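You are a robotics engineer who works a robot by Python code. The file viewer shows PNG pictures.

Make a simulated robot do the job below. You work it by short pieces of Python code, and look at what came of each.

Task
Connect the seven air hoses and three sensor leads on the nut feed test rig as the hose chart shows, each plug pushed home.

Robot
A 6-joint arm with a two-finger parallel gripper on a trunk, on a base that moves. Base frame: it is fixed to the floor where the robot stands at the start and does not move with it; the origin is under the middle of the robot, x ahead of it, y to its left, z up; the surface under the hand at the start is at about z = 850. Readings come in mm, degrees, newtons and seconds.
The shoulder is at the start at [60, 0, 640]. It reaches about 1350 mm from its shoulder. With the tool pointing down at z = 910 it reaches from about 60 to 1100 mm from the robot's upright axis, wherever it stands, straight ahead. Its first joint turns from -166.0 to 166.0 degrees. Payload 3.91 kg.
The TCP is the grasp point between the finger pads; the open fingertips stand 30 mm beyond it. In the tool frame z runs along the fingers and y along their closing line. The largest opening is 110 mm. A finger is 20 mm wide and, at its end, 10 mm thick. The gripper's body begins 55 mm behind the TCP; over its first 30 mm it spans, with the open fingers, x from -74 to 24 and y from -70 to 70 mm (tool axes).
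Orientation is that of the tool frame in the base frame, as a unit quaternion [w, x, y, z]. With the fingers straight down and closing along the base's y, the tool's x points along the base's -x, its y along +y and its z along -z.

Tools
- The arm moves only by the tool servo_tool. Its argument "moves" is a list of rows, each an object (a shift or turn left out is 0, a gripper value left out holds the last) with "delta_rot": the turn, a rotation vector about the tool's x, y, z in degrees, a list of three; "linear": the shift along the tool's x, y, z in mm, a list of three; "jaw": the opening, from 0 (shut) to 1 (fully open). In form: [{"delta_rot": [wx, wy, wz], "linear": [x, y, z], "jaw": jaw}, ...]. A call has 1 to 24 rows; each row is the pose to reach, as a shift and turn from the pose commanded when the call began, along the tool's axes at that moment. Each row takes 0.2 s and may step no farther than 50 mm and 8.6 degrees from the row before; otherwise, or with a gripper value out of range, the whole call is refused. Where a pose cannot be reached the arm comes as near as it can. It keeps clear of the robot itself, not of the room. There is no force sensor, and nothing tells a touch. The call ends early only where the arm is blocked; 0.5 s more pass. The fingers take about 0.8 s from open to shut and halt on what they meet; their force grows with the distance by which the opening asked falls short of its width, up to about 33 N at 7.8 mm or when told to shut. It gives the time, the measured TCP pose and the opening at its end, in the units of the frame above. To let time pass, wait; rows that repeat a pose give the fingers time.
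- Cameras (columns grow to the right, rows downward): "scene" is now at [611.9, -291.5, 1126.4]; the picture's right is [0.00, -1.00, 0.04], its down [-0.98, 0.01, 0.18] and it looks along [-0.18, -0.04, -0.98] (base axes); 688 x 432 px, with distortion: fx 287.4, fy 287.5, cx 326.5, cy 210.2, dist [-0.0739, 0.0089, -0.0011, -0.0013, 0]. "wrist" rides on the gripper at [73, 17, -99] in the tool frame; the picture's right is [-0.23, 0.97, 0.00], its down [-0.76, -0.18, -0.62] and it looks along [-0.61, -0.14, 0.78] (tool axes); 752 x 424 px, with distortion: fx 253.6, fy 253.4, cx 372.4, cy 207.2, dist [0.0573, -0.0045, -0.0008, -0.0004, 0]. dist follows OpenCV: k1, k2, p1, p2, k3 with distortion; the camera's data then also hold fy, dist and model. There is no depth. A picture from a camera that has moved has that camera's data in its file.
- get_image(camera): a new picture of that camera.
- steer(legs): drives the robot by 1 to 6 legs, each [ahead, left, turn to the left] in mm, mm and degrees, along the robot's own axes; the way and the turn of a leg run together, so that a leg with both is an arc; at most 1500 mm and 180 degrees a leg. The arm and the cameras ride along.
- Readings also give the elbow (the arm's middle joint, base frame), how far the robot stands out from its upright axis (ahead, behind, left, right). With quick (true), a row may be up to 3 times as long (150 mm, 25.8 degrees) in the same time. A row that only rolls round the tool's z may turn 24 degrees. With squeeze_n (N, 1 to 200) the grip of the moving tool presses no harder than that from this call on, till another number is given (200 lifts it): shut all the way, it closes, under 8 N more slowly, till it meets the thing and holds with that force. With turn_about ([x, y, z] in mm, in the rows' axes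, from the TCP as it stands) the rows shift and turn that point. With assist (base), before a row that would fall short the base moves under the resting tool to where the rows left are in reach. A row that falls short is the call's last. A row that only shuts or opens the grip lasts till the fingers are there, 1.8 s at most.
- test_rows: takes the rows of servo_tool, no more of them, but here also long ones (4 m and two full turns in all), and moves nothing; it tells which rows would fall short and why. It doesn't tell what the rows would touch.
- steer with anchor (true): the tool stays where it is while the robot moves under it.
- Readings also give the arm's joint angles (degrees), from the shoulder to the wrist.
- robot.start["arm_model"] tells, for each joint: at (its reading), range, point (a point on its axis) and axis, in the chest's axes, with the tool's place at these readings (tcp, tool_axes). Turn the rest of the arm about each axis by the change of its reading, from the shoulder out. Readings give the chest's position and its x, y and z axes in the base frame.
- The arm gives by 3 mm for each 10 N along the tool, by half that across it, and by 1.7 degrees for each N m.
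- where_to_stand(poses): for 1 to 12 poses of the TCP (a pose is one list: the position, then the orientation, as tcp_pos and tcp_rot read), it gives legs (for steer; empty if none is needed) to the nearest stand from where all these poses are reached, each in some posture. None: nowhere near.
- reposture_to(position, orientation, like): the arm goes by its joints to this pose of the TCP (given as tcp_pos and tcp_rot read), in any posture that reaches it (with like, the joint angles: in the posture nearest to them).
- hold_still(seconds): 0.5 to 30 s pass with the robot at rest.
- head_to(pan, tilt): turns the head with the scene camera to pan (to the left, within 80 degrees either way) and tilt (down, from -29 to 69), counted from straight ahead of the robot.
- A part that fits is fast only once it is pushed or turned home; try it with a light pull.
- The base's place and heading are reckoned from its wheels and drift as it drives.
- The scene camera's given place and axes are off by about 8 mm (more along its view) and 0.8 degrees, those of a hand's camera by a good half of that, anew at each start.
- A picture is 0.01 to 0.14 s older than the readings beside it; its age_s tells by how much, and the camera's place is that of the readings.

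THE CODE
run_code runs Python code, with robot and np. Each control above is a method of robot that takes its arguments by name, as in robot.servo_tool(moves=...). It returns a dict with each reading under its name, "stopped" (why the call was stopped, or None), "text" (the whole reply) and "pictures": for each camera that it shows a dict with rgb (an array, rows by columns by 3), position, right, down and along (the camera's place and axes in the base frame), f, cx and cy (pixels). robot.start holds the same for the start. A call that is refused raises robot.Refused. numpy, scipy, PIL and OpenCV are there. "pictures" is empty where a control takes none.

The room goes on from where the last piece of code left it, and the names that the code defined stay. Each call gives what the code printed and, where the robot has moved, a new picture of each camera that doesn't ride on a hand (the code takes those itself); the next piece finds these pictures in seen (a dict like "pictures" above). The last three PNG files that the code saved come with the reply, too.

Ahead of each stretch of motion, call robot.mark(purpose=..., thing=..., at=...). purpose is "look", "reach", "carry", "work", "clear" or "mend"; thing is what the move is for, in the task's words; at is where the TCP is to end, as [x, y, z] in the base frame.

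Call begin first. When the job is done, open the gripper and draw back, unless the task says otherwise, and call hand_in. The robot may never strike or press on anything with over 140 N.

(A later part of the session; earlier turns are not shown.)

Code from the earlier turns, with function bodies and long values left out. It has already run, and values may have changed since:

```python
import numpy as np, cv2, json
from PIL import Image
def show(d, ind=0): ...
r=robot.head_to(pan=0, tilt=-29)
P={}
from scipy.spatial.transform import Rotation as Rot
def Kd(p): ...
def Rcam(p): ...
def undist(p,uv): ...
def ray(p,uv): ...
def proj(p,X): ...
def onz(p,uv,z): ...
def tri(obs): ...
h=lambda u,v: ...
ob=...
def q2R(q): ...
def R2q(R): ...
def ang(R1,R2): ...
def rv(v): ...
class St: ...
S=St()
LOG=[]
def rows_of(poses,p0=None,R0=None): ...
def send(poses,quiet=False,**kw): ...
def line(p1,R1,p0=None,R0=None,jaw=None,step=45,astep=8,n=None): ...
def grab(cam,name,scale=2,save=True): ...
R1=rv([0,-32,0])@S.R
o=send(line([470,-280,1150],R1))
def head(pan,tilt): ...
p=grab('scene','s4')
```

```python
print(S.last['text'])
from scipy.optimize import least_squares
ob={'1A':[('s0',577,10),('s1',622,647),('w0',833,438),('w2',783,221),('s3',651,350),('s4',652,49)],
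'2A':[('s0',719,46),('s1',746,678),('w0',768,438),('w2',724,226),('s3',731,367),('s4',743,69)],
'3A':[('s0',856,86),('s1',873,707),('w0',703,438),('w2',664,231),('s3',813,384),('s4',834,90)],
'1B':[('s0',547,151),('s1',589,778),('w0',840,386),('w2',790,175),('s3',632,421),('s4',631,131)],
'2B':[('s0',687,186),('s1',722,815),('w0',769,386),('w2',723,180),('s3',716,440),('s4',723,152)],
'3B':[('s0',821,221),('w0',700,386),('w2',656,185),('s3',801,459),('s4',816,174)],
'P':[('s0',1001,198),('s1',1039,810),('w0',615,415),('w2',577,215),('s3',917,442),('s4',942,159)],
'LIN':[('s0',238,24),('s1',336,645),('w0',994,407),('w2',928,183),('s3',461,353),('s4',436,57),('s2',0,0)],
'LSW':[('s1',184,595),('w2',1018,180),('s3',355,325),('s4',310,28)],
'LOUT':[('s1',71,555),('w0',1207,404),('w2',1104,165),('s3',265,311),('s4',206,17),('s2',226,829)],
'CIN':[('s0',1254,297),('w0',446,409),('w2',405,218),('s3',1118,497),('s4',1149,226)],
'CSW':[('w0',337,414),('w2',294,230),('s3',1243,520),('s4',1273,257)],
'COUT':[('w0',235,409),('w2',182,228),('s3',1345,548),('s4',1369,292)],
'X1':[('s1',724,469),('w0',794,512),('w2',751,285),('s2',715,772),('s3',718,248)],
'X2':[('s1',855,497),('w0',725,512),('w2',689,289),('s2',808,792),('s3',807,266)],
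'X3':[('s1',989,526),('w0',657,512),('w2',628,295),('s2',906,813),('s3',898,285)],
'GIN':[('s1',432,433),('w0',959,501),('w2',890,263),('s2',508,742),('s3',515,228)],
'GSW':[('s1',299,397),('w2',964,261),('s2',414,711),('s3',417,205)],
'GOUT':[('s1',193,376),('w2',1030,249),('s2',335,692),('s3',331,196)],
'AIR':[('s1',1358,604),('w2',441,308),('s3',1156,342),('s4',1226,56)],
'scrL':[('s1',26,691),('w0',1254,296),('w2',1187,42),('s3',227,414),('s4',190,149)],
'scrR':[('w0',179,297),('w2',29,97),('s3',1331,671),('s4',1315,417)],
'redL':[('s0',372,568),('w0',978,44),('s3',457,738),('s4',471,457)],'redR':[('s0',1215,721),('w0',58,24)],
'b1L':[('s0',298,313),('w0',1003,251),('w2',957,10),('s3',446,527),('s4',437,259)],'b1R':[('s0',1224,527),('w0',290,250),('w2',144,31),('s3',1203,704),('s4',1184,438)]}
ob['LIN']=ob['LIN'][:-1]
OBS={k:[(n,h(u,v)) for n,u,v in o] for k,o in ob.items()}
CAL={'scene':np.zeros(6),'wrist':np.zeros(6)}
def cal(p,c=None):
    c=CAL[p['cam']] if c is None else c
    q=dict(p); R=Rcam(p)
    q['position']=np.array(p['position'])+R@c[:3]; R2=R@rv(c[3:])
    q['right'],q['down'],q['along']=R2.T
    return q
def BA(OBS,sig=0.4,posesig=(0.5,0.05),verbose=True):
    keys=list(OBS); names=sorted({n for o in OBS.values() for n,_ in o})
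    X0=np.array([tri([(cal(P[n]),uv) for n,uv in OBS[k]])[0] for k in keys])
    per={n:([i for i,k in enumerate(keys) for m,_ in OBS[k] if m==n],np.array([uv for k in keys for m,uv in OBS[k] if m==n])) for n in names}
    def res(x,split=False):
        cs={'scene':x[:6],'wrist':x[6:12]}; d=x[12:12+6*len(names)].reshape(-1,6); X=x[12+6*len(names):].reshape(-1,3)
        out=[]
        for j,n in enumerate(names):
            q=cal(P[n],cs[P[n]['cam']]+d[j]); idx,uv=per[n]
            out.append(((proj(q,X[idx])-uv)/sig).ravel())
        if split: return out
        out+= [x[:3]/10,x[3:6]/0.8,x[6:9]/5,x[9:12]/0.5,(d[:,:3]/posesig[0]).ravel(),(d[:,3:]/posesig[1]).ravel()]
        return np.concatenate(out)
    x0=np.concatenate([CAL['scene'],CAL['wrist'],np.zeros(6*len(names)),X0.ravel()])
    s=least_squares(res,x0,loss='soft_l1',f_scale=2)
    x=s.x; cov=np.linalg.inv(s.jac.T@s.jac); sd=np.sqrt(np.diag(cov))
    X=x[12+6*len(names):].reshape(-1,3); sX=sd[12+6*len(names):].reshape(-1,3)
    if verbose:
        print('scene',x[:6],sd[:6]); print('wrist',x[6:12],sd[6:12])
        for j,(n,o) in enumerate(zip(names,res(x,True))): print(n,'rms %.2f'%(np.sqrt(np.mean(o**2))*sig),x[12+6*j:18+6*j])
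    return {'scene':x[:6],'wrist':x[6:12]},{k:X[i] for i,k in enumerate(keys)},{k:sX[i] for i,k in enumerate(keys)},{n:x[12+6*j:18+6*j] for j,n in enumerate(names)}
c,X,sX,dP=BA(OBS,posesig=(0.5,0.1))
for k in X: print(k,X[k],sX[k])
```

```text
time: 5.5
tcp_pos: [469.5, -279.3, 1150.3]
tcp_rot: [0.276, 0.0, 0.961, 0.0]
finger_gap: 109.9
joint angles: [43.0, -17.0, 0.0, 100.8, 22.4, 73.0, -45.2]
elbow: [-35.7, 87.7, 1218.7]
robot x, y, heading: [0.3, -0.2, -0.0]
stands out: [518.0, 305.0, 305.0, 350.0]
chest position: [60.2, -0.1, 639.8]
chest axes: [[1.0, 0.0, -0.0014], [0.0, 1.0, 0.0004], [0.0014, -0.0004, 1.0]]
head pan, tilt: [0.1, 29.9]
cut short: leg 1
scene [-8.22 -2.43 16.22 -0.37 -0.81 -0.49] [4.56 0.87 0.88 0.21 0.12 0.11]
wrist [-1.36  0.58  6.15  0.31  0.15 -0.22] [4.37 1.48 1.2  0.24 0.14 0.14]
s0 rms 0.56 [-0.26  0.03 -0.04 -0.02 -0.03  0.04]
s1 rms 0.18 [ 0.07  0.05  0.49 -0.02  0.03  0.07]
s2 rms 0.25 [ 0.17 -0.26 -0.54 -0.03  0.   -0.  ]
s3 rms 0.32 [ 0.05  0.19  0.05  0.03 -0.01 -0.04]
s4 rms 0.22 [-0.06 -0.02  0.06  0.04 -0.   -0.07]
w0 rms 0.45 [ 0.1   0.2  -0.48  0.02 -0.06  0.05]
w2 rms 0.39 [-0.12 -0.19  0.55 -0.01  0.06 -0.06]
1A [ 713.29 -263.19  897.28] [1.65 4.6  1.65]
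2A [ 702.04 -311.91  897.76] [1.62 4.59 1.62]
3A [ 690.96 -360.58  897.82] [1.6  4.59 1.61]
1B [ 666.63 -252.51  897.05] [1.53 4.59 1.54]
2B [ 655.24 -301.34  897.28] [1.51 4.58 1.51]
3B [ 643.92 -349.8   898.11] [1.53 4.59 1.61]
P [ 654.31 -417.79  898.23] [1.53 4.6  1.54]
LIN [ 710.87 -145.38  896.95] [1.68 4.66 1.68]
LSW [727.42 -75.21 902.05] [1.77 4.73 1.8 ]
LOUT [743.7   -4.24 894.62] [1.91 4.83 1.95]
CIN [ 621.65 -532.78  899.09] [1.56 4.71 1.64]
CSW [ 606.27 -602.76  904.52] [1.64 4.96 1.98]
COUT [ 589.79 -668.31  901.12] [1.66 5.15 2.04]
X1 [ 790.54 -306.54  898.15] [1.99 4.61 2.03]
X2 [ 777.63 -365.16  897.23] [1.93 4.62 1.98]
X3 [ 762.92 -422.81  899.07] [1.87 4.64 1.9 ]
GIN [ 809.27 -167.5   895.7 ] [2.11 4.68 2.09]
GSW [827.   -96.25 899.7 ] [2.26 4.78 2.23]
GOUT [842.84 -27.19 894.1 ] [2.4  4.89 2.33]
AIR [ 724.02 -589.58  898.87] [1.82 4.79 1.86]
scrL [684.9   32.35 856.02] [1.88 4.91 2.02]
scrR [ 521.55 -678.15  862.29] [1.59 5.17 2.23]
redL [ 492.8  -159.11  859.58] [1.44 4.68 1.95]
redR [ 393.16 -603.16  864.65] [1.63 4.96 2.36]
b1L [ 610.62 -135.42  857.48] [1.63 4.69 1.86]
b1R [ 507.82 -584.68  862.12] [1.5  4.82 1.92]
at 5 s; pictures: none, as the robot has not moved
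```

```python
CAL.update(c)
def crop(name,box,scale=6,out=None,grid=10,marks=None,gamma=1.0):
    p=P[name]; x0,y0,x1,y1=box
    im=p['rgb'][y0:y1,x0:x1]
    if gamma!=1: im=(255*(im/255.)**gamma).astype(np.uint8)
    im=cv2.resize(im,None,fx=scale,fy=scale,interpolation=cv2.INTER_CUBIC).copy()
    if grid:
        for x in range((x0//grid+1)*grid,x1,grid):
            X_=int((x-x0+0.5)*scale); cv2.line(im,(X_,0),(X_,8),(255,255,0),1)
            if x%(2*grid)==0: cv2.putText(im,str(x),(X_-14,20),0,0.45,(255,255,0),1)
        for y in range((y0//grid+1)*grid,y1,grid):
            Y_=int((y-y0+0.5)*scale); cv2.line(im,(0,Y_),(8,Y_),(255,255,0),1)
            if y%(2*grid)==0: cv2.putText(im,str(y),(10,Y_+4),0,0.45,(255,255,0),1)
    if marks is not None:
        for m in marks:
            col=m[2] if len(m)>2 else (0,255,0)
            cv2.circle(im,(int((m[0]-x0+0.5)*scale),int((m[1]-y0+0.5)*scale)),1,col,-1)
    if out: Image.fromarray(im).save(out)
    return im
def tile(ims,cols,out):
    H=max(i.shape[0] for i in ims);W=max(i.shape[1] for i in ims); rows=(len(ims)+cols-1)//cols
    T=np.zeros((rows*(H+4),cols*(W+4),3),np.uint8)
    for k,i in enumerate(ims): T[(k//cols)*(H+4):(k//cols)*(H+4)+i.shape[0],(k%cols)*(W+4):(k%cols)*(W+4)+i.shape[1]]=i
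    Image.fromarray(T).save(out)
tile([crop('s4',(40,260,170,390),5,gamma=.6),crop('s4',(558,260,688,390),5,gamma=.6),crop('w2',(200,160,330,290),5,gamma=.6),crop('w2',(450,115,580,245),5,gamma=.6)],2,'a.png')
tile([crop('w0',(150,30,230,65),9),crop('w0',(580,25,660,60),9),crop('s0',(500,250,580,290),9),crop('s0',(470,305,550,345),9),crop('s0',(150,262,230,302),9),crop('s0',(110,135,190,175),9),crop('s0',(320,90,400,130),9),crop('s1',(390,230,470,270),9)],2,'b.png')
RS=np.array([-0.2254,-0.9743,0]); RD=np.array([0.9743,-0.2254,0]); RO=np.array([666.6,-252.5,0])
def rig(X):
    X=np.array(X,float); return np.stack([(X-RO)@RS,(X-RO)@RD,X[...,2]],-1)
def unrig(s,d,z): return RO+RS*s+RD*d+np.array([0,0,z])
for k in X: print(k,rig(X[k]))
def ortho(name,z,srange=(-360,500),drange=(-450,260),res=1.6,out=None,grid=True):
    p=cal(P[name]); ss=np.arange(srange[0],srange[1],1/res); dd=np.arange(drange[1],drange[0],-1/res)
    Sg,Dg=np.meshgrid(ss,dd); W=RO+Sg[...,None]*RS+Dg[...,None]*RD+np.array([0,0,z])
    c_=(W.reshape(-1,3)-p['position'])@Rcam(p)
    uv=proj(p,W.reshape(-1,3)); bad=(c_[:,2]<=1)|(np.hypot(c_[:,0],c_[:,1])>2.2*c_[:,2]); uv[bad]=-10
    uv=uv.reshape(*Sg.shape,2).astype(np.float32)
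    im=cv2.remap(p['rgb'],uv[...,0],uv[...,1],cv2.INTER_CUBIC)
    if grid:
        g=50 if res<4 else 10
        for s in range(int(np.ceil(srange[0]/g))*g,int(srange[1]),g):
            x=int((s-srange[0])*res); cv2.line(im,(x,0),(x,10),(0,255,0),1); cv2.putText(im,str(s),(x-14,24),0,0.45,(0,255,0),1)
        for d in range(int(np.ceil(drange[0]/g))*g,int(drange[1]),g):
            y=int((drange[1]-d)*res); cv2.line(im,(0,y),(10,y),(0,255,0),1); cv2.putText(im,str(d),(12,y+4),0,0.45,(0,255,0),1)
    if out: Image.fromarray(im).save(out)
    return im
ortho('s4',858,out='c.png');
```

```text
1A [ -0.11  47.9  897.28]
2A [ 49.89  47.92 897.76]
3A [ 99.82  48.1  897.82]
1B [  0.01   0.03 897.05]
2B [ 50.15  -0.06 897.28]
3B [ 99.91  -0.17 898.11]
P [163.82  25.28 898.23]
LIN [-114.34   18.99  896.95]
LSW [-186.45   19.3   902.05]
LOUT [-259.26   19.16  894.62]
CIN [283.21  19.38 899.09]
CSW [354.86  20.17 904.52]
COUT [422.44  18.88 901.12]
X1 [ 24.72 132.94 898.15]
X2 [ 84.74 133.57 897.23]
X3 [144.22 132.23 899.07]
GIN [-114.98  119.84  895.7 ]
GSW [-188.39  121.06  899.7 ]
GOUT [-259.24  120.92  894.1 ]
AIR [315.47 131.92 898.87]
scrL [-281.65  -46.37  856.02]
scrR [447.4  -45.38 862.29]
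redL [ -51.82 -190.38  859.58]
redR [ 403.28 -187.37  864.65]
b1L [-101.46  -80.94  857.48]
b1R [359.43 -79.82 862.12]
at 5 s; pictures: a.png, b.png, c.png
```

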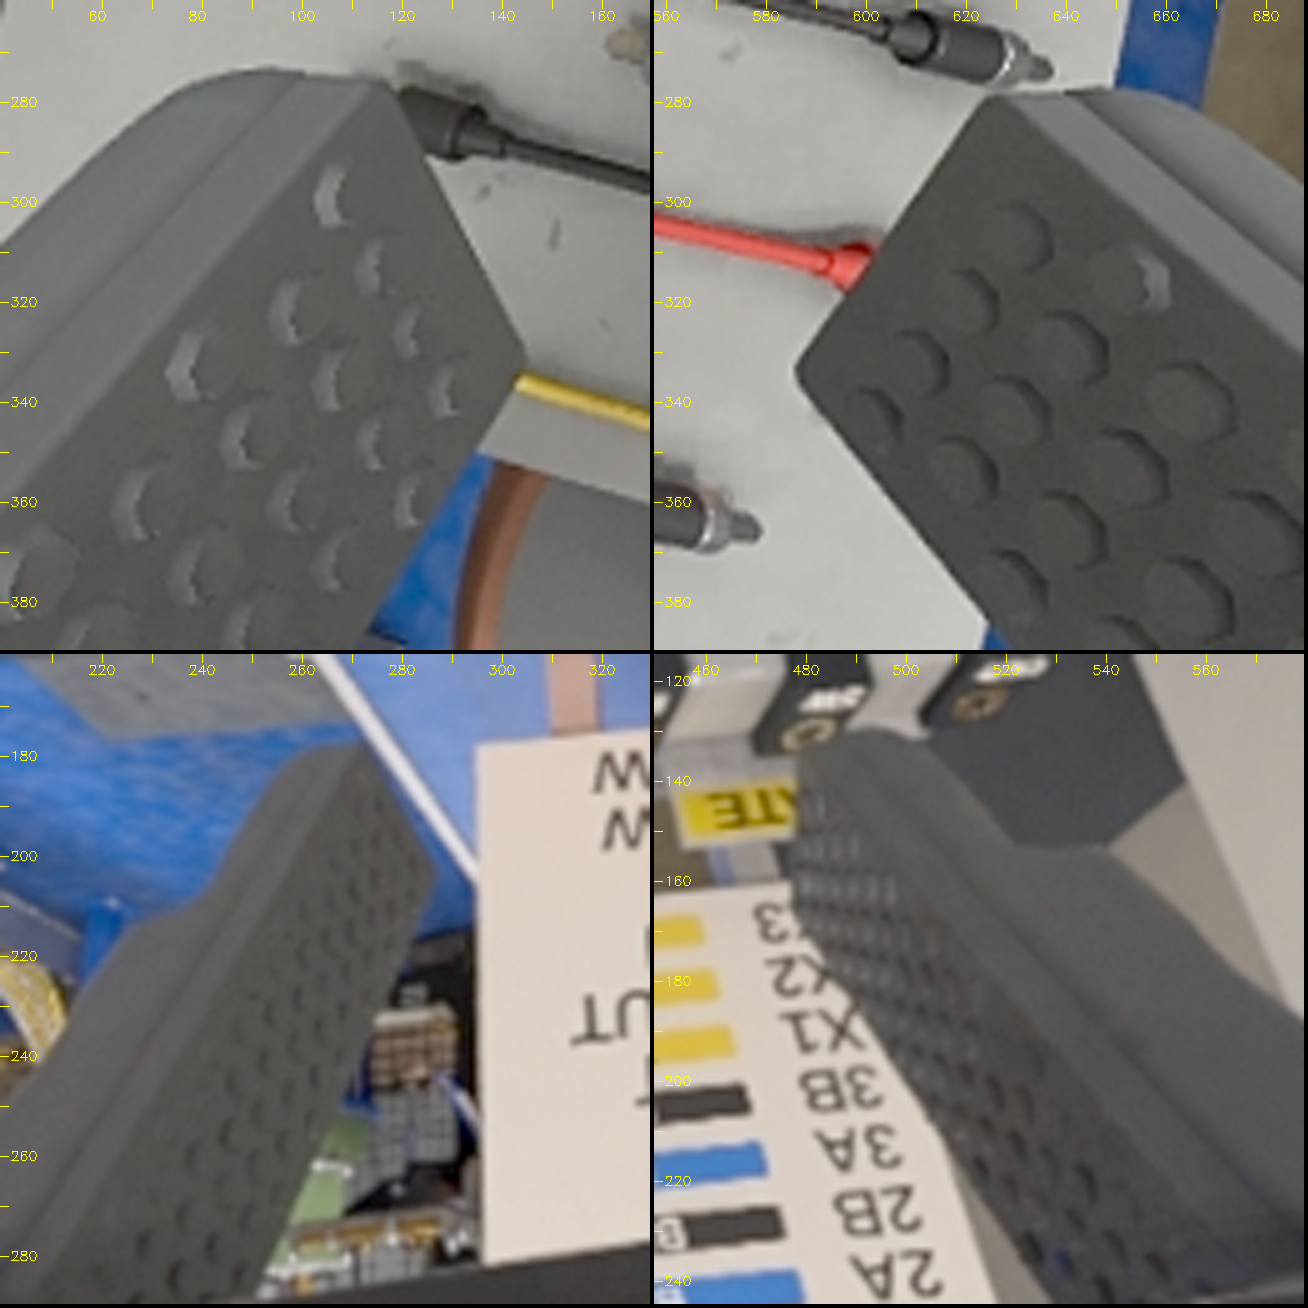

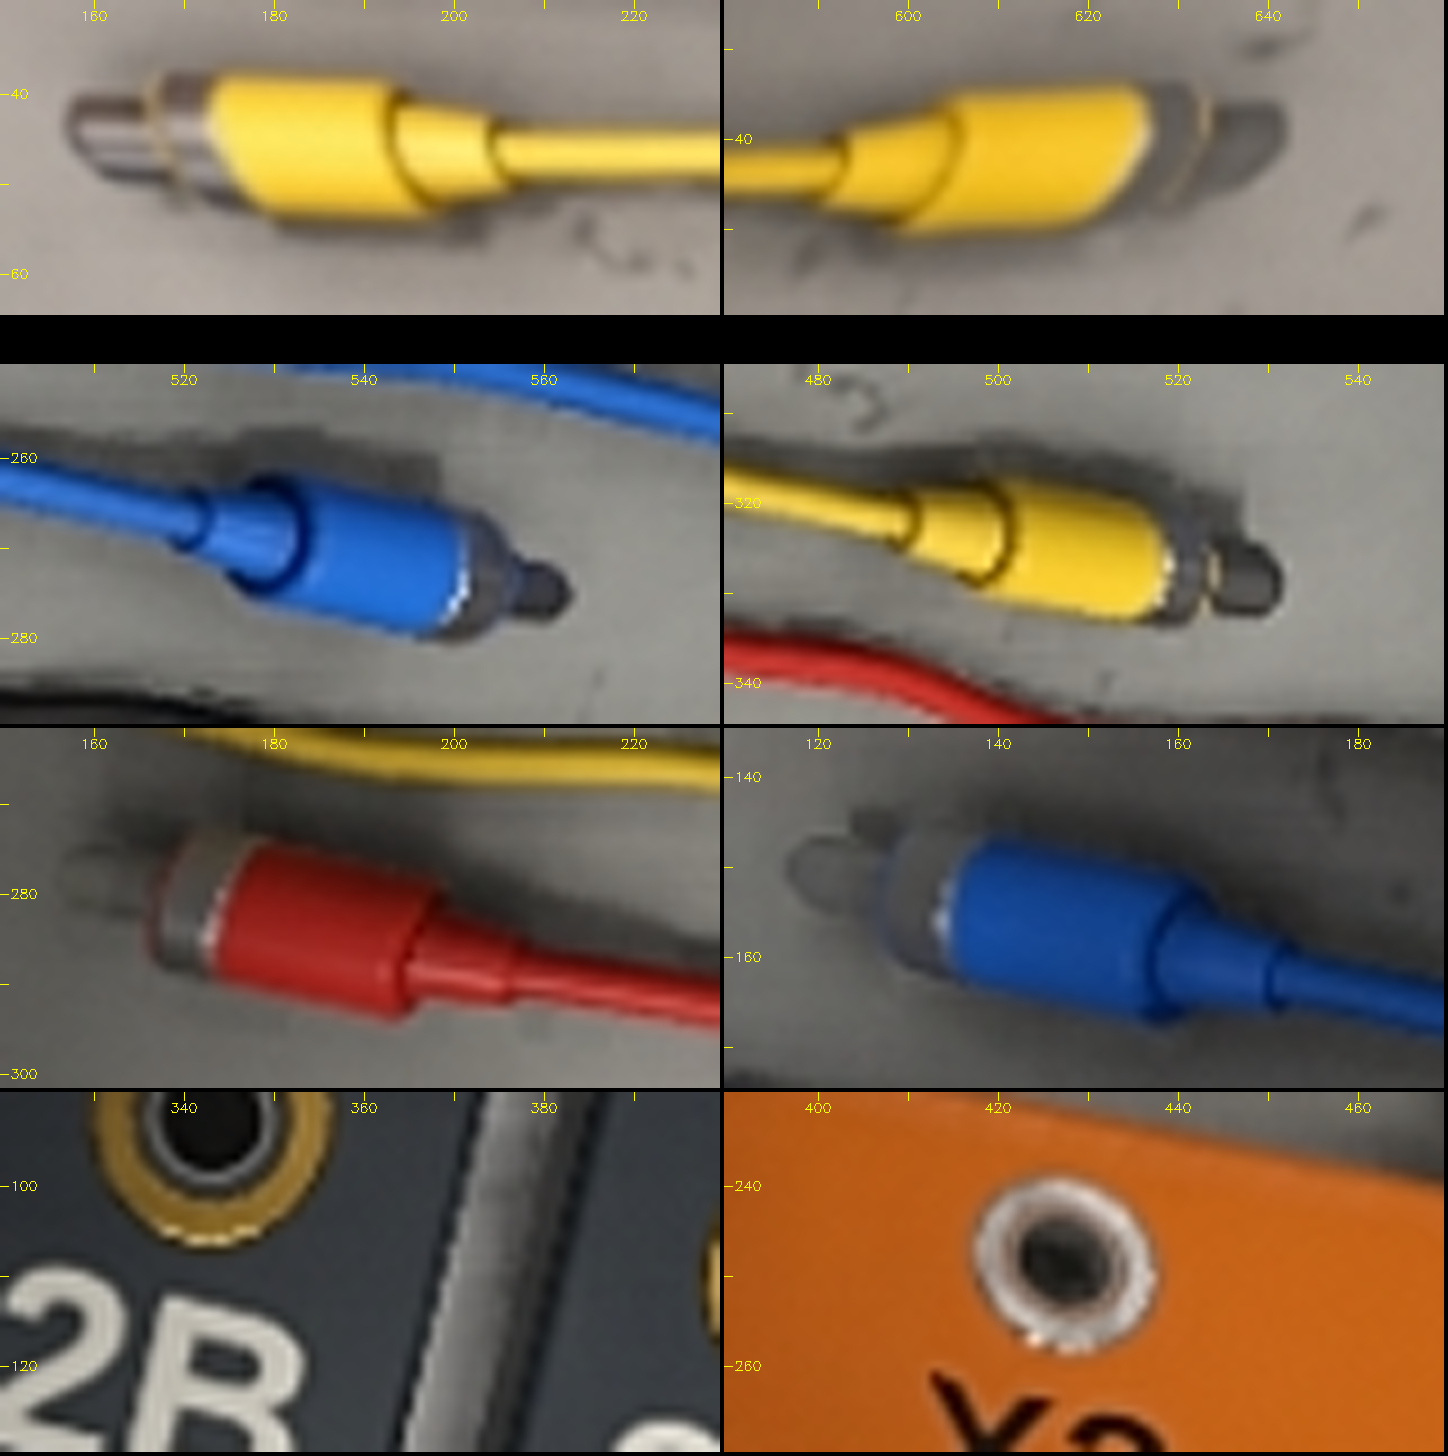

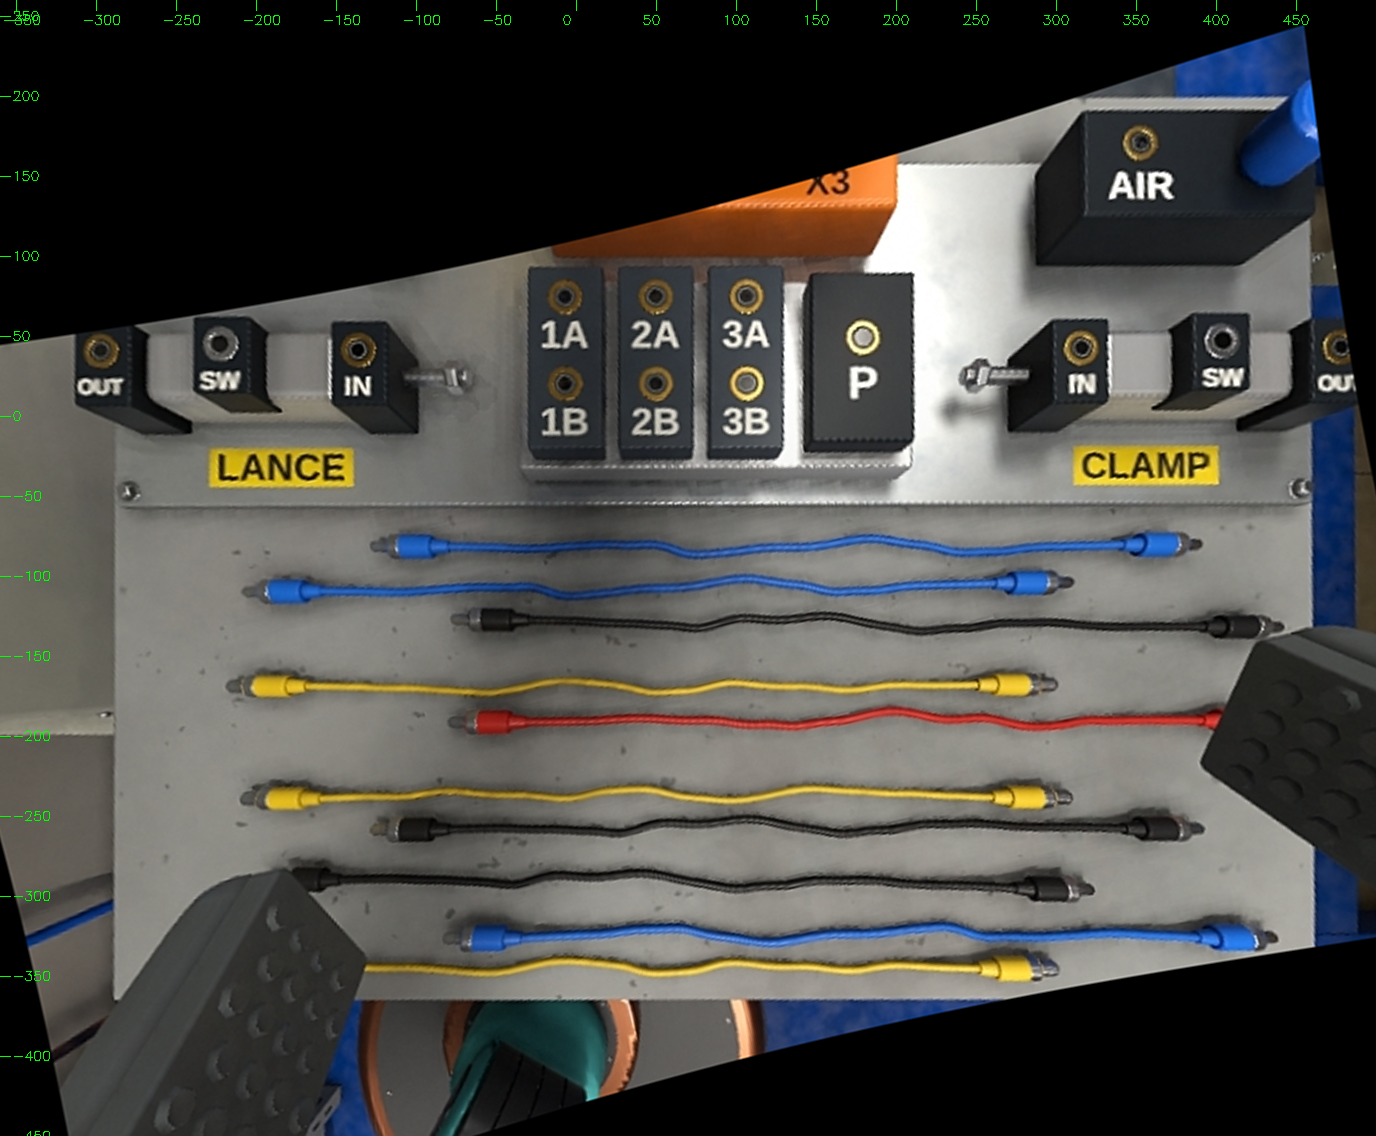

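```python
for n in ['w0','w1','w2']:
    p=P[n]; print(n,p['R'].T@(p['position']-p['tcp']),np.round((p['R'].T@Rcam(p)).T,4).tolist())
FING={'s4':[((-1,1),(115.5,275.5)),((1,1),(145.5,332.5)),((-1,-1),(626,277.5)),((1,-1),(585.5,333.5))],
      'w2':[((1,-1),(272.5,177)),((-1,-1),(287,202.5)),((1,1),(478,133.5)),((-1,1),(477.5,167))]}
def BA(OBS,sig=0.4,posesig=(0.5,0.1),verbose=True,flat=None):
    keys=list(OBS); names=sorted({n for o in OBS.values() for n,_ in o})
    X0=np.array([tri([(cal(P[n]),uv) for n,uv in OBS[k]])[0] for k in keys])
    per={n:([i for i,k in enumerate(keys) for m,_ in OBS[k] if m==n],np.array([uv for k in keys for m,uv in OBS[k] if m==n])) for n in names}
    N0=14
    def res(x,split=False):
        cs={'scene':x[:6],'wrist':x[6:12]}; d=x[N0:N0+6*len(names)].reshape(-1,6); X=x[N0+6*len(names):].reshape(-1,3)
        out=[]
        for j,n in enumerate(names):
            q=cal(P[n],cs[P[n]['cam']]+d[j]); idx,uv=per[n]
            out.append(((proj(q,X[idx])-uv)/sig).ravel())
        for n,l in FING.items():
            q=cal(P[n],cs[P[n]['cam']])
            T=np.array([[a*x[12],b*54.95,x[13]] for (a,b),_ in l])
            out.append(((proj(q,P[n]['tcp']+T@P[n]['R'].T)-np.array([uv for _,uv in l]))/1.2).ravel())
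        if split: return out
        out+= [x[:3]/10,x[3:6]/0.8,x[6:9]/5,x[9:12]/0.5,(d[:,:3]/posesig[0]).ravel(),(d[:,3:]/posesig[1]).ravel(),[(x[12]-10)/0.5,(x[13]-30)/0.7]]
        if flat:
            for g in flat:
                z=X[[keys.index(k) for k in g],2]; out.append((z-z.mean())/0.7)
        return np.concatenate(out)
    x0=np.concatenate([CAL['scene'],CAL['wrist'],[10,30],np.zeros(6*len(names)),X0.ravel()])
    s=least_squares(res,x0,loss='soft_l1',f_scale=2)
    x=s.x; cov=np.linalg.inv(s.jac.T@s.jac); sd=np.sqrt(np.diag(cov))
    X=x[N0+6*len(names):].reshape(-1,3); sX=sd[N0+6*len(names):].reshape(-1,3)
    if verbose:
        print('scene',x[:6],sd[:6]); print('wrist',x[6:12],sd[6:12]); print('finger',x[12:14])
        o_=res(x,True)
        for j,(n,o) in enumerate(zip(names,o_)): print(n,'rms %.2f'%(np.sqrt(np.mean(o**2))*sig),x[N0+6*j:N0+6+6*j])
        for o in o_[len(names):]: print('fing',o*1.2)
    return {'scene':x[:6],'wrist':x[6:12]},{k:X[i] for i,k in enumerate(keys)},{k:sX[i] for i,k in enumerate(keys)},{n:x[N0+6*j:N0+6+6*j] for j,n in enumerate(names)}
c,X,sX,dP=BA(OBS); CAL.update(c)
for k in X: print(k,X[k],sX[k],rig(X[k]))
for n in ['s4','w2']:
    q=cal(P[n]); print(n,'cam in tool',q['R'].T@(q['position']-q['tcp']))
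def T(*o):
    Xp,e=tri([(cal(P[n]),h(u,v)) for n,u,v in o]); return rig(Xp),np.array(e)
print('chart BL',T(('s1',265,250),('s2',408,604),('s3',386,98)))
print('chart BR',T(('s1',1140,412),('s2',994,720),('s3',1004,202),('w2',591,355)))
print('knob',T(('s3',1296,362),('w0',345,528),('w2',349,327)))
print('gate sign TR',T(('s1',388,333),('s2',490,668),('s3',486,152)))
print('gate sign TL',T(('s1',221,301),('s2',374,641),('s3',360,134)))
# wall far edge as planes
for n,a,b in [('s1',(0,215),(150,365)),('s2',(0,40),(300,700)),('s3',(125,0),(300,215))]:
    q=cal(P[n]); print(n,[rig(onz(q,h(*a),z)) for z in (900,1000)],[rig(onz(q,h(*b),z)) for z in (700,800,900)], rig(q['position']))
q=cal(P['w2'])
for uv in [(305,597),(1235,478),(1446,668),(160,795)]:
    o,v=ray(q,h(*uv)); o=q['R'].T@(o-q['tcp']); v=q['R'].T@v
    print(uv,'z=-55',o+v*(-55-o[2])/v[2],'x=24',o+v*(24-o[0])/v[0])
```

```text
w0 [ 74.1  17.1 -99.2] [[-0.2259, 0.9742, 0.0008], [-0.7628, -0.1764, -0.6221], [-0.6058, -0.1411, 0.783]]
w1 [ 74.    17.1  -99.17] [[-0.2259, 0.9741, 0.0022], [-0.7635, -0.1757, -0.6215], [-0.605, -0.1421, 0.7834]]
w2 [  73.86   16.6  -100.63] [[-0.2289, 0.9735, -0.0021], [-0.7626, -0.1806, -0.6211], [-0.605, -0.1406, 0.7837]]
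scene [-9.42 -2.63 17.28 -0.37 -0.77 -0.42] [0.27 0.4  0.61 0.17 0.11 0.09]
wrist [-0.31 -0.59  7.43  0.27  0.13 -0.22] [0.52 0.75 0.7  0.19 0.13 0.13]
finger [ 9.52 28.49]
s0 rms 0.56 [-0.33 -0.24 -0.2   0.02 -0.05  0.04]
s1 rms 0.18 [ 0.19  0.21  0.51 -0.04  0.05  0.06]
s2 rms 0.23 [ 0.26 -0.01 -0.54 -0.1   0.03 -0.03]
s3 rms 0.33 [ 0.1   0.28  0.16  0.03 -0.03 -0.06]
s4 rms 0.22 [-0.08 -0.16  0.13  0.07 -0.03 -0.09]
w0 rms 0.45 [ 0.23  0.46 -0.72 -0.02 -0.05  0.07]
w2 rms 0.38 [-0.1  -0.15  0.22  0.01  0.07 -0.07]
fing [ 0.07 -0.73 -0.18 -0.5  -0.02  0.38 -0.01  0.8 ]
fing [ 0.94 -0.59  1.18  0.45 -0.91 -0.21 -1.48 -0.5 ]
1A [ 713.81 -262.22  896.38] [1.08 0.5  1.41] [ -1.17  48.18 896.38]
2A [ 702.48 -310.91  896.91] [1.05 0.51 1.39] [ 48.82  48.13 896.91]
3A [ 691.34 -359.54  897.03] [1.03 0.6  1.38] [ 98.71  48.23 897.03]
1B [ 667.16 -251.5   896.14] [0.96 0.48 1.32] [ -1.1    0.32 896.14]
2B [ 655.71 -300.29  896.43] [0.94 0.48 1.3 ] [ 49.02   0.16 896.43]
3B [ 644.31 -348.7   897.34] [0.96 0.59 1.44] [ 98.75  -0.04 897.34]
P [ 654.62 -416.63  897.52] [0.96 0.72 1.33] [162.61  25.33 897.52]
LIN [ 711.55 -144.41  895.94] [1.1  0.72 1.45] [-115.44   19.43  895.94]
LSW [728.22 -74.23 901.01] [1.21 0.98 1.57] [-187.57   19.85  901.01]
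LOUT [744.65  -3.16 893.47] [1.35 1.26 1.72] [-260.52   19.84  893.47]
CIN [ 621.82 -531.28  898.6 ] [1.   1.2  1.47] [281.7   19.21 898.6 ]
CSW [ 606.35 -600.96  904.16] [1.13 1.82 1.81] [353.08  19.84 904.16]
COUT [ 589.81 -666.18  900.89] [1.15 2.16 1.87] [420.35  18.42 900.89]
X1 [ 790.96 -305.65  897.34] [1.43 0.62 1.77] [ 23.75 133.15 897.34]
X2 [ 777.95 -364.2   896.5 ] [1.37 0.74 1.72] [ 83.73 133.66 896.5 ]
X3 [ 763.15 -421.76  898.4 ] [1.31 0.88 1.65] [143.15 132.22 898.4 ]
GIN [ 809.98 -166.61  894.69] [1.55 0.8  1.83] [-116.    120.33  894.69]
GSW [827.89 -95.31 898.55] [1.71 1.16 1.97] [-189.5   121.71  898.55]
GOUT [843.85 -26.2  892.89] [1.83 1.47 2.06] [-260.44  121.69  892.89]
AIR [ 723.98 -588.07  898.45] [1.27 1.49 1.64] [314.01 131.54 898.45]
scrL [685.82  33.4  854.9 ] [1.29 1.41 1.81] [-282.89  -45.71  854.9 ]
scrR [ 521.77 -675.89  862.15] [1.09 2.21 2.05] [445.16 -45.68 862.15]
redL [ 493.52 -157.97  858.48] [0.93 0.79 1.79] [ -53.09 -189.94  858.48]
redR [ 393.8  -601.13  864.18] [1.28 1.99 2.19] [ 401.16 -187.21  864.18]
b1L [ 611.32 -134.44  856.5 ] [1.05 0.84 1.7 ] [-102.57  -80.47  856.5 ]
b1R [ 508.18 -582.89  861.71] [1.   1.52 1.75] [357.61 -79.88 861.71]
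s4 cam in tool [-50.98   9.28 -14.27]
w2 cam in tool [ 69.89  15.36 -94.44]
chart BL (array([-227.76,  184.34,  931.47]), array([0.94, 0.79, 0.64]))
chart BR (array([193.79, 184.51, 932.89]), array([0.33, 0.44, 0.76, 0.76]))
knob (array([384.39, 121.97, 920.67]), array([2.17, 0.49, 1.06]))
gate sign TR (array([-138.25,  149.41,  930.72]), array([0.37, 0.43, 0.65]))
gate sign TL (array([-232.11,  148.75,  930.13]), array([0.28, 0.72, 0.94]))
s1 [array([-480.57,  199.42,  900.  ]), array([-271.34,  126.42, 1000.  ])] [array([-536.4 ,  198.14,  700.  ]), array([-409.75,  158.68,  800.  ]), array([-283.1 ,  119.23,  900.  ])] [  19.74   24.88 1139.11]
s2 [array([ 3661.13, -2170.55,   900.  ]), array([ 2688.95, -1607.72,  1000.  ])] [array([-442.15,  201.57,  700.  ]), array([-359.06,  154.06,  800.  ]), array([-275.96,  106.55,  900.  ])] [  34.05  -70.69 1273.09]
s3 [array([-582.68,  304.42,  900.  ]), array([-378.64,  167.62, 1000.  ])] [array([-472.62,  233.67,  700.  ]), array([-370.67,  164.72,  800.  ]), array([-268.72,   95.76,  900.  ])] [  44.78 -116.27 1207.51]
(305, 597) z=-55 [ 23.28 -53.86 -55.  ] x=24 [ 24.   -52.79 -55.61]
(1235, 478) z=-55 [ 19.91  56.47 -55.  ] x=24 [ 24.    53.11 -58.22]
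(1446, 668) z=-55 [-27.85  95.66 -55.  ] x=24 [ 24.    53.06 -75.92]
(160, 795) z=-55 [ -28.41 -127.51  -55.  ] x=24 [ 24.   -51.34 -76.03]
at 5 s; pictures: none, as the robot has not moved
```

```python
EZ=np.array([0,0,1.])
def Rpt(psi,th,roll=0):
    e=np.array([np.cos(np.radians(psi)),np.sin(np.radians(psi)),0]); t=np.radians(th)
    z=np.sin(t)*e-np.cos(t)*EZ; x=np.cos(t)*e+np.sin(t)*EZ
    R=np.array([x,np.cross(z,x),z]).T
    return rv(e*roll)@R if roll else R
S.psi,S.th,S.roll=180.,-32.,0.
print(ang(Rpt(180,-32),S.R))
def wp(p,psi=None,th=None,roll=0): return np.array([*p,S.psi if psi is None else psi,S.th if th is None else th,roll],float)
def cur(): return wp(S.p,S.psi,S.th,S.roll)
def plan(wps,v=46,w=8.2,blend=0.45,ease=True,start=None):
    W=[cur() if start is None else start]+[np.array(x,float) for x in wps]
    pts=[W[0]]
    for i in range(1,len(W)-1):
        a,b,c_=W[i-1],W[i],W[i+1]
        la=np.linalg.norm((b-a)[:3])+1e-6; lb=np.linalg.norm((c_-b)[:3])+1e-6
        fa=min(blend,2.0*blend*lb/la+0.02); fb=min(blend,2.0*blend*la/lb+0.02)
        A=b+(a-b)*fa; B=b+(c_-b)*fb
        for u in np.linspace(0,1,25): pts.append((1-u)**2*A+2*u*(1-u)*b+u*u*B)
    pts.append(W[-1]); pts=np.array(pts); d=np.diff(pts,axis=0)
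    cost=np.maximum(np.linalg.norm(d[:,:3],axis=1)/v,np.linalg.norm(d[:,3:],axis=1)/w)+1e-9
    cs=np.concatenate([[0],np.cumsum(cost)]); Tt=cs[-1]
    if ease and Tt>1.5:
        n=int(np.ceil(Tt+0.9)); wt=np.ones(n); wt[0]=0.6; wt[-1]=0.5
    else:
        n=int(max(1,np.ceil(Tt))); wt=np.ones(n)
    u=np.cumsum(wt)/wt.sum()*Tt
    return np.array([np.interp(u,cs,pts[:,k]) for k in range(6)]).T
def toposes(Q,jaw=None,jaw_from=0):
    return [(q[:3],Rpt(*q[3:]),jaw if i>=jaw_from else None) for i,q in enumerate(Q)]
def go(wps,jaw=None,jaw_from=0,test=False,quiet=False,sq=None,**kw):
    Q=plan(wps,**kw); poses=toposes(Q,jaw,jaw_from)
    if test:
        sel=poses if len(poses)<=24 else [poses[i] for i in np.linspace(0,len(poses)-1,24).astype(int)]
        t=robot.test_rows(moves=rows_of(sel)); print(len(Q),'rows;',t['text']); return t
    o=send(poses,quiet=quiet,**({'squeeze_n':sq} if sq else {}))
    S.psi,S.th,S.roll=Q[-1][3:]
    return o
def pickpose(shoulder,psi,al,depth=5.5,back=20):
    R=Rpt(psi,al); e=np.array([np.cos(np.radians(psi)),np.sin(np.radians(psi)),0])
    C=np.array(shoulder)-back*e-depth*EZ
    return C-R@np.array([-10,0,30.]),R
PSI_L=np.degrees(np.arctan2(-RS[1],-RS[0])); PSI_R=PSI_L+180; PSI_F=PSI_L+90
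print(PSI_L)
tile([ortho('w0',856,(-235,-145),(-190,-150),10),ortho('s0',856,(-235,-145),(-190,-150),10),ortho('s4',856,(-235,-145),(-190,-150),10)],1,'a.png')
p,R=pickpose(unrig(-208,-168,856),PSI_L,36); pre=p-35*R[:,2]; print(p,pre)
go([wp(pre+[0,-40,90],PSI_L+15,26),wp(pre,PSI_L,36)],test=True);
for n,a,b in [('s4',(0,335),(118,357)),('s3',(0,582),(108,598))]:
    q=cal(P[n]); print(n,[rig(onz(q,h(*a),z)) for z in (600,800)],[rig(onz(q,h(*b),z)) for z in (600,800)], rig(q['position']))
```

```text
7.743675813887759e-15
76.97403438378234
[543.14 -40.76 880.65] [538.51 -60.8  908.96]
16 rows; every row is in reach
s4 [array([-717.42, -219.71,  600.  ]), array([-455.86, -197.2 ,  800.  ])] [array([-556.56, -209.5 ,  600.  ]), array([-349.58, -190.45,  800.  ])] [  53.46 -153.36 1189.45]
s3 [array([-694.38, -248.54,  600.  ]), array([-451.04, -205.  ,  800.  ])] [array([-550.6 , -225.48,  600.  ]), array([-354.59, -189.53,  800.  ])] [  44.78 -116.27 1207.51]
at 5 s; pictures: scene, a.png
```

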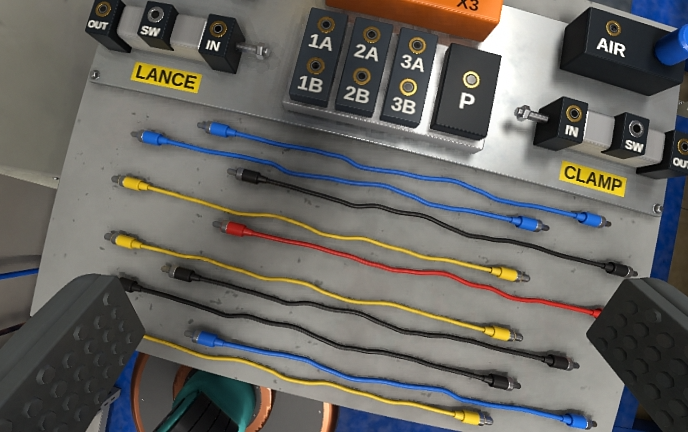

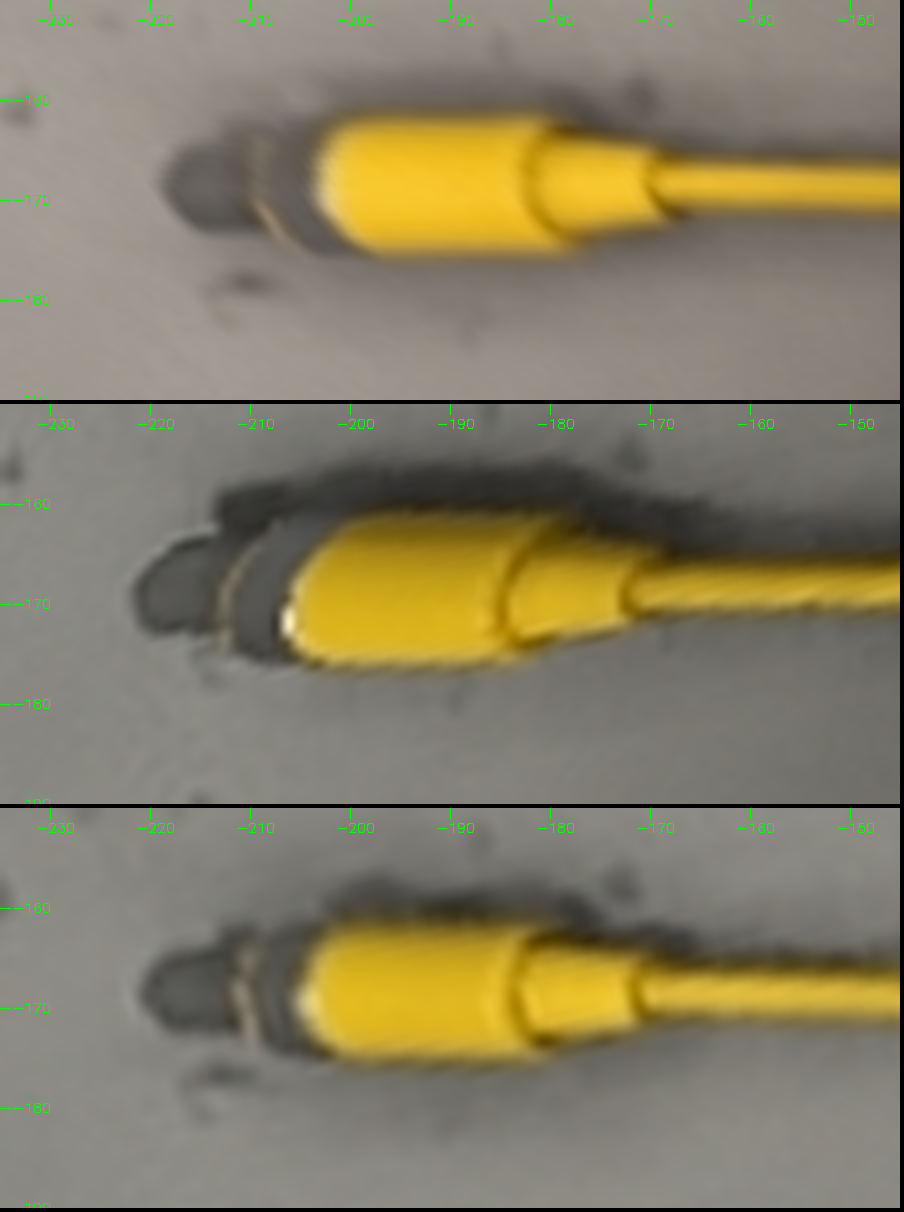

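```python
p,R=pickpose(unrig(-206,-168.5,856.5),PSI_L,36); pre=p-30*R[:,2]+[0,0,8]
robot.mark(purpose='reach', thing='yellow sensor lead X3-CLAMP SW, first plug', at=[float(x) for x in p])
o=go([wp(pre+[-5,-45,90],PSI_L+15,26),wp(pre,PSI_L,36)],jaw=0.27)
print(o['text'])
def both(tag,save=True):
    a=grab('scene','s'+tag,save=save); b=grab('wrist','w'+tag,save=save)
    return a,b
a,b=both('5')
for q in (a,b): print(q['R'].T@(q['position']-q['tcp']),np.round((q['R'].T@Rcam(q)).T,4).tolist())
```

```text
t 9.2 tcp [537.3 -60.3 915.6] err [-0.93 -0.52  2.18] ang 0.23 gap 29.6 J [21.4, -8.9, 0.0, 119.6, 36.3, 78.0, 70.9] stopped None
time: 9.2
tcp_pos: [537.3, -60.3, 915.6]
tcp_rot: [-0.191, 0.744, 0.593, 0.241]
finger_gap: 29.6
joint angles: [21.4, -8.9, 0.0, 119.6, 36.3, 78.0, 70.9]
elbow: [18.6, 20.4, 1231.1]
joints allow a turn about the tool's z of: [100.0, -240.0]
robot x, y, heading: [0.3, -0.2, -0.0]
stands out: [590.0, 305.0, 305.0, 305.0]
chest position: [60.7, -0.1, 639.7]
chest axes: [[1.0, 0.0, -0.0021], [0.0, 1.0, 0.0004], [0.0021, -0.0004, 1.0]]
head pan, tilt: [0.1, 30.0]
[-55.89   0.78 -29.37] [[0.0003, -1.0, 0.0006], [0.8668, -0.0, -0.4987], [0.4987, 0.0006, 0.8668]]
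[ 74.95  16.18 -97.57] [[-0.2268, 0.9739, 0.0004], [-0.7623, -0.1773, -0.6224], [-0.6061, -0.1415, 0.7827]]
at 9 s; pictures: scene, s5.png, w5.png
```

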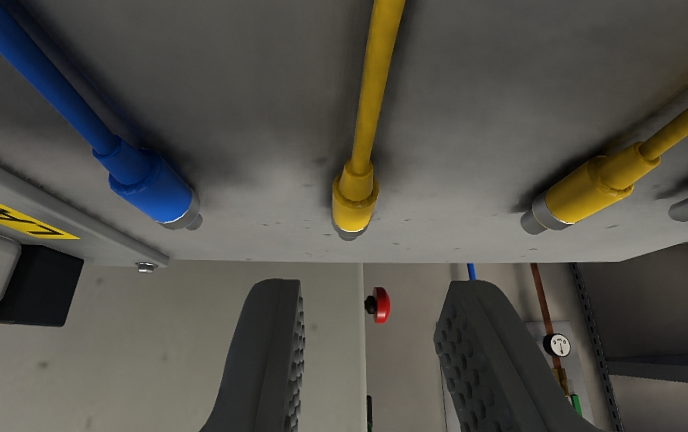

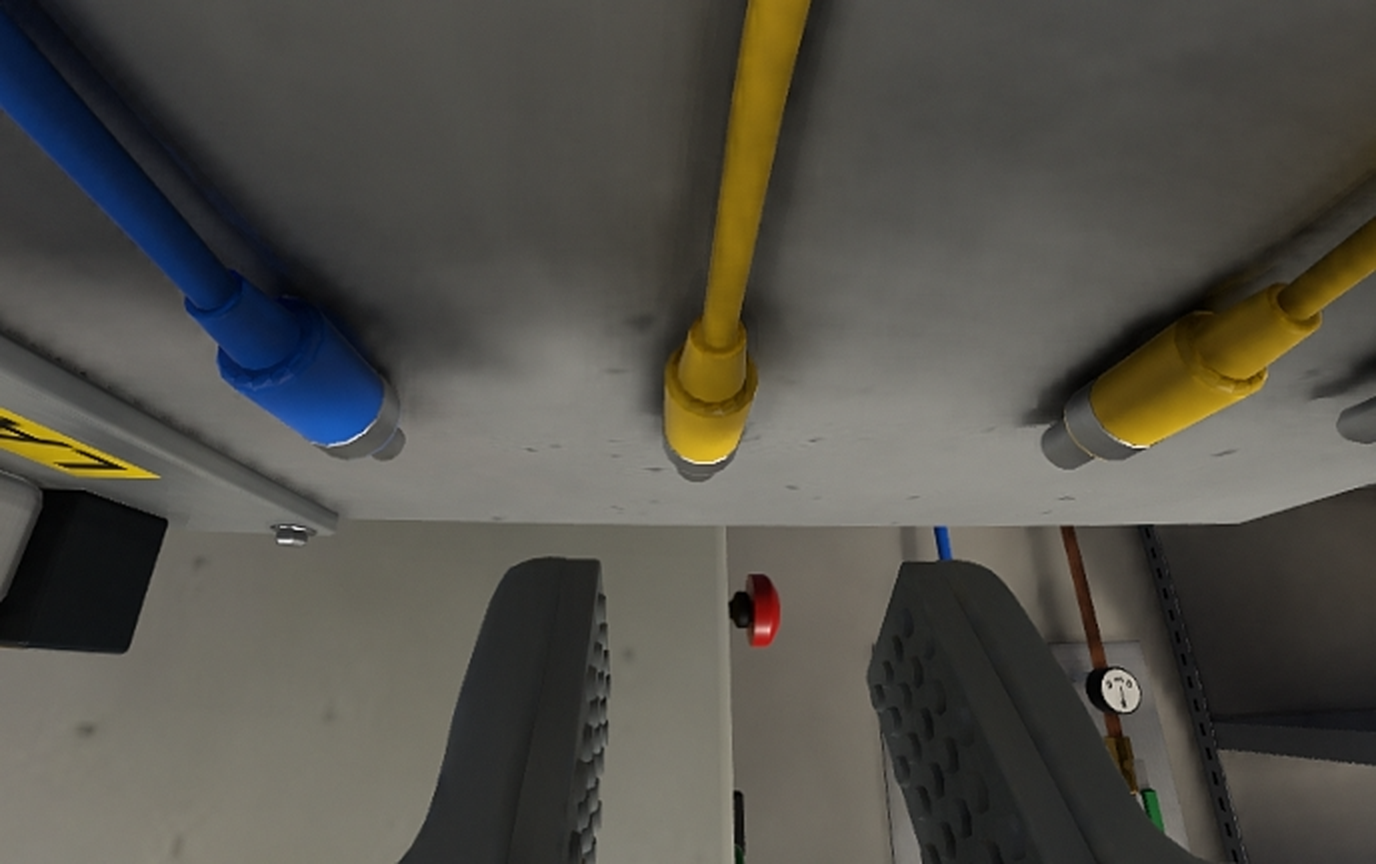

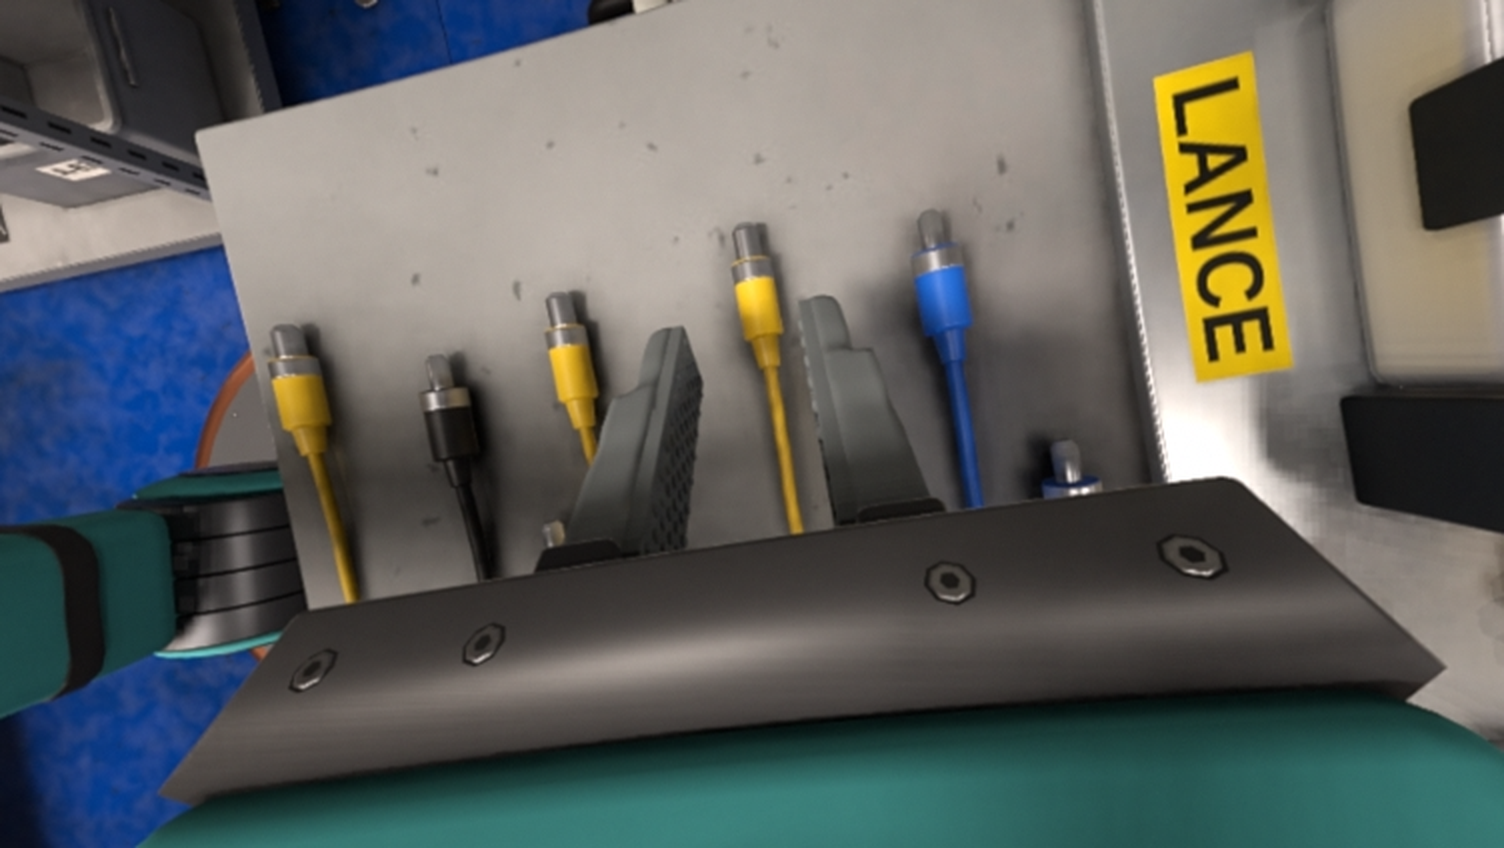

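```python
tile([crop('s5',(240,265,330,375),6,gamma=.55),crop('s5',(420,265,510,375),6,gamma=.55),crop('w5',(310,150,370,223),9,gamma=.8),crop('w5',(380,135,440,208),9,gamma=.8)],2,'a.png')
tile([crop('s5',(315,145,395,250),7,gamma=.7),crop('w5',(350,105,410,197),8),crop('s5',(85,125,215,240),6,gamma=.7),crop('w5',(440,98,500,190),8)],2,'b.png')
for i in range(2):
    q=robot.get_image(camera='wrist')['pictures']['wrist']; print(q['position'],q['along'])
print(P['w5']['position'],P['s5']['position'],S.p)
```

```text
[ 553.7  -60.3 1038.6] [-0.14 -0.   -0.99]
[ 553.7  -60.3 1038.6] [-0.14 -0.   -0.99]
[ 553.7  -60.3 1038.6] [ 524.1 -121.4  906.7] [538.23 -59.78 913.42]
at 9 s; pictures: a.png, b.png
```

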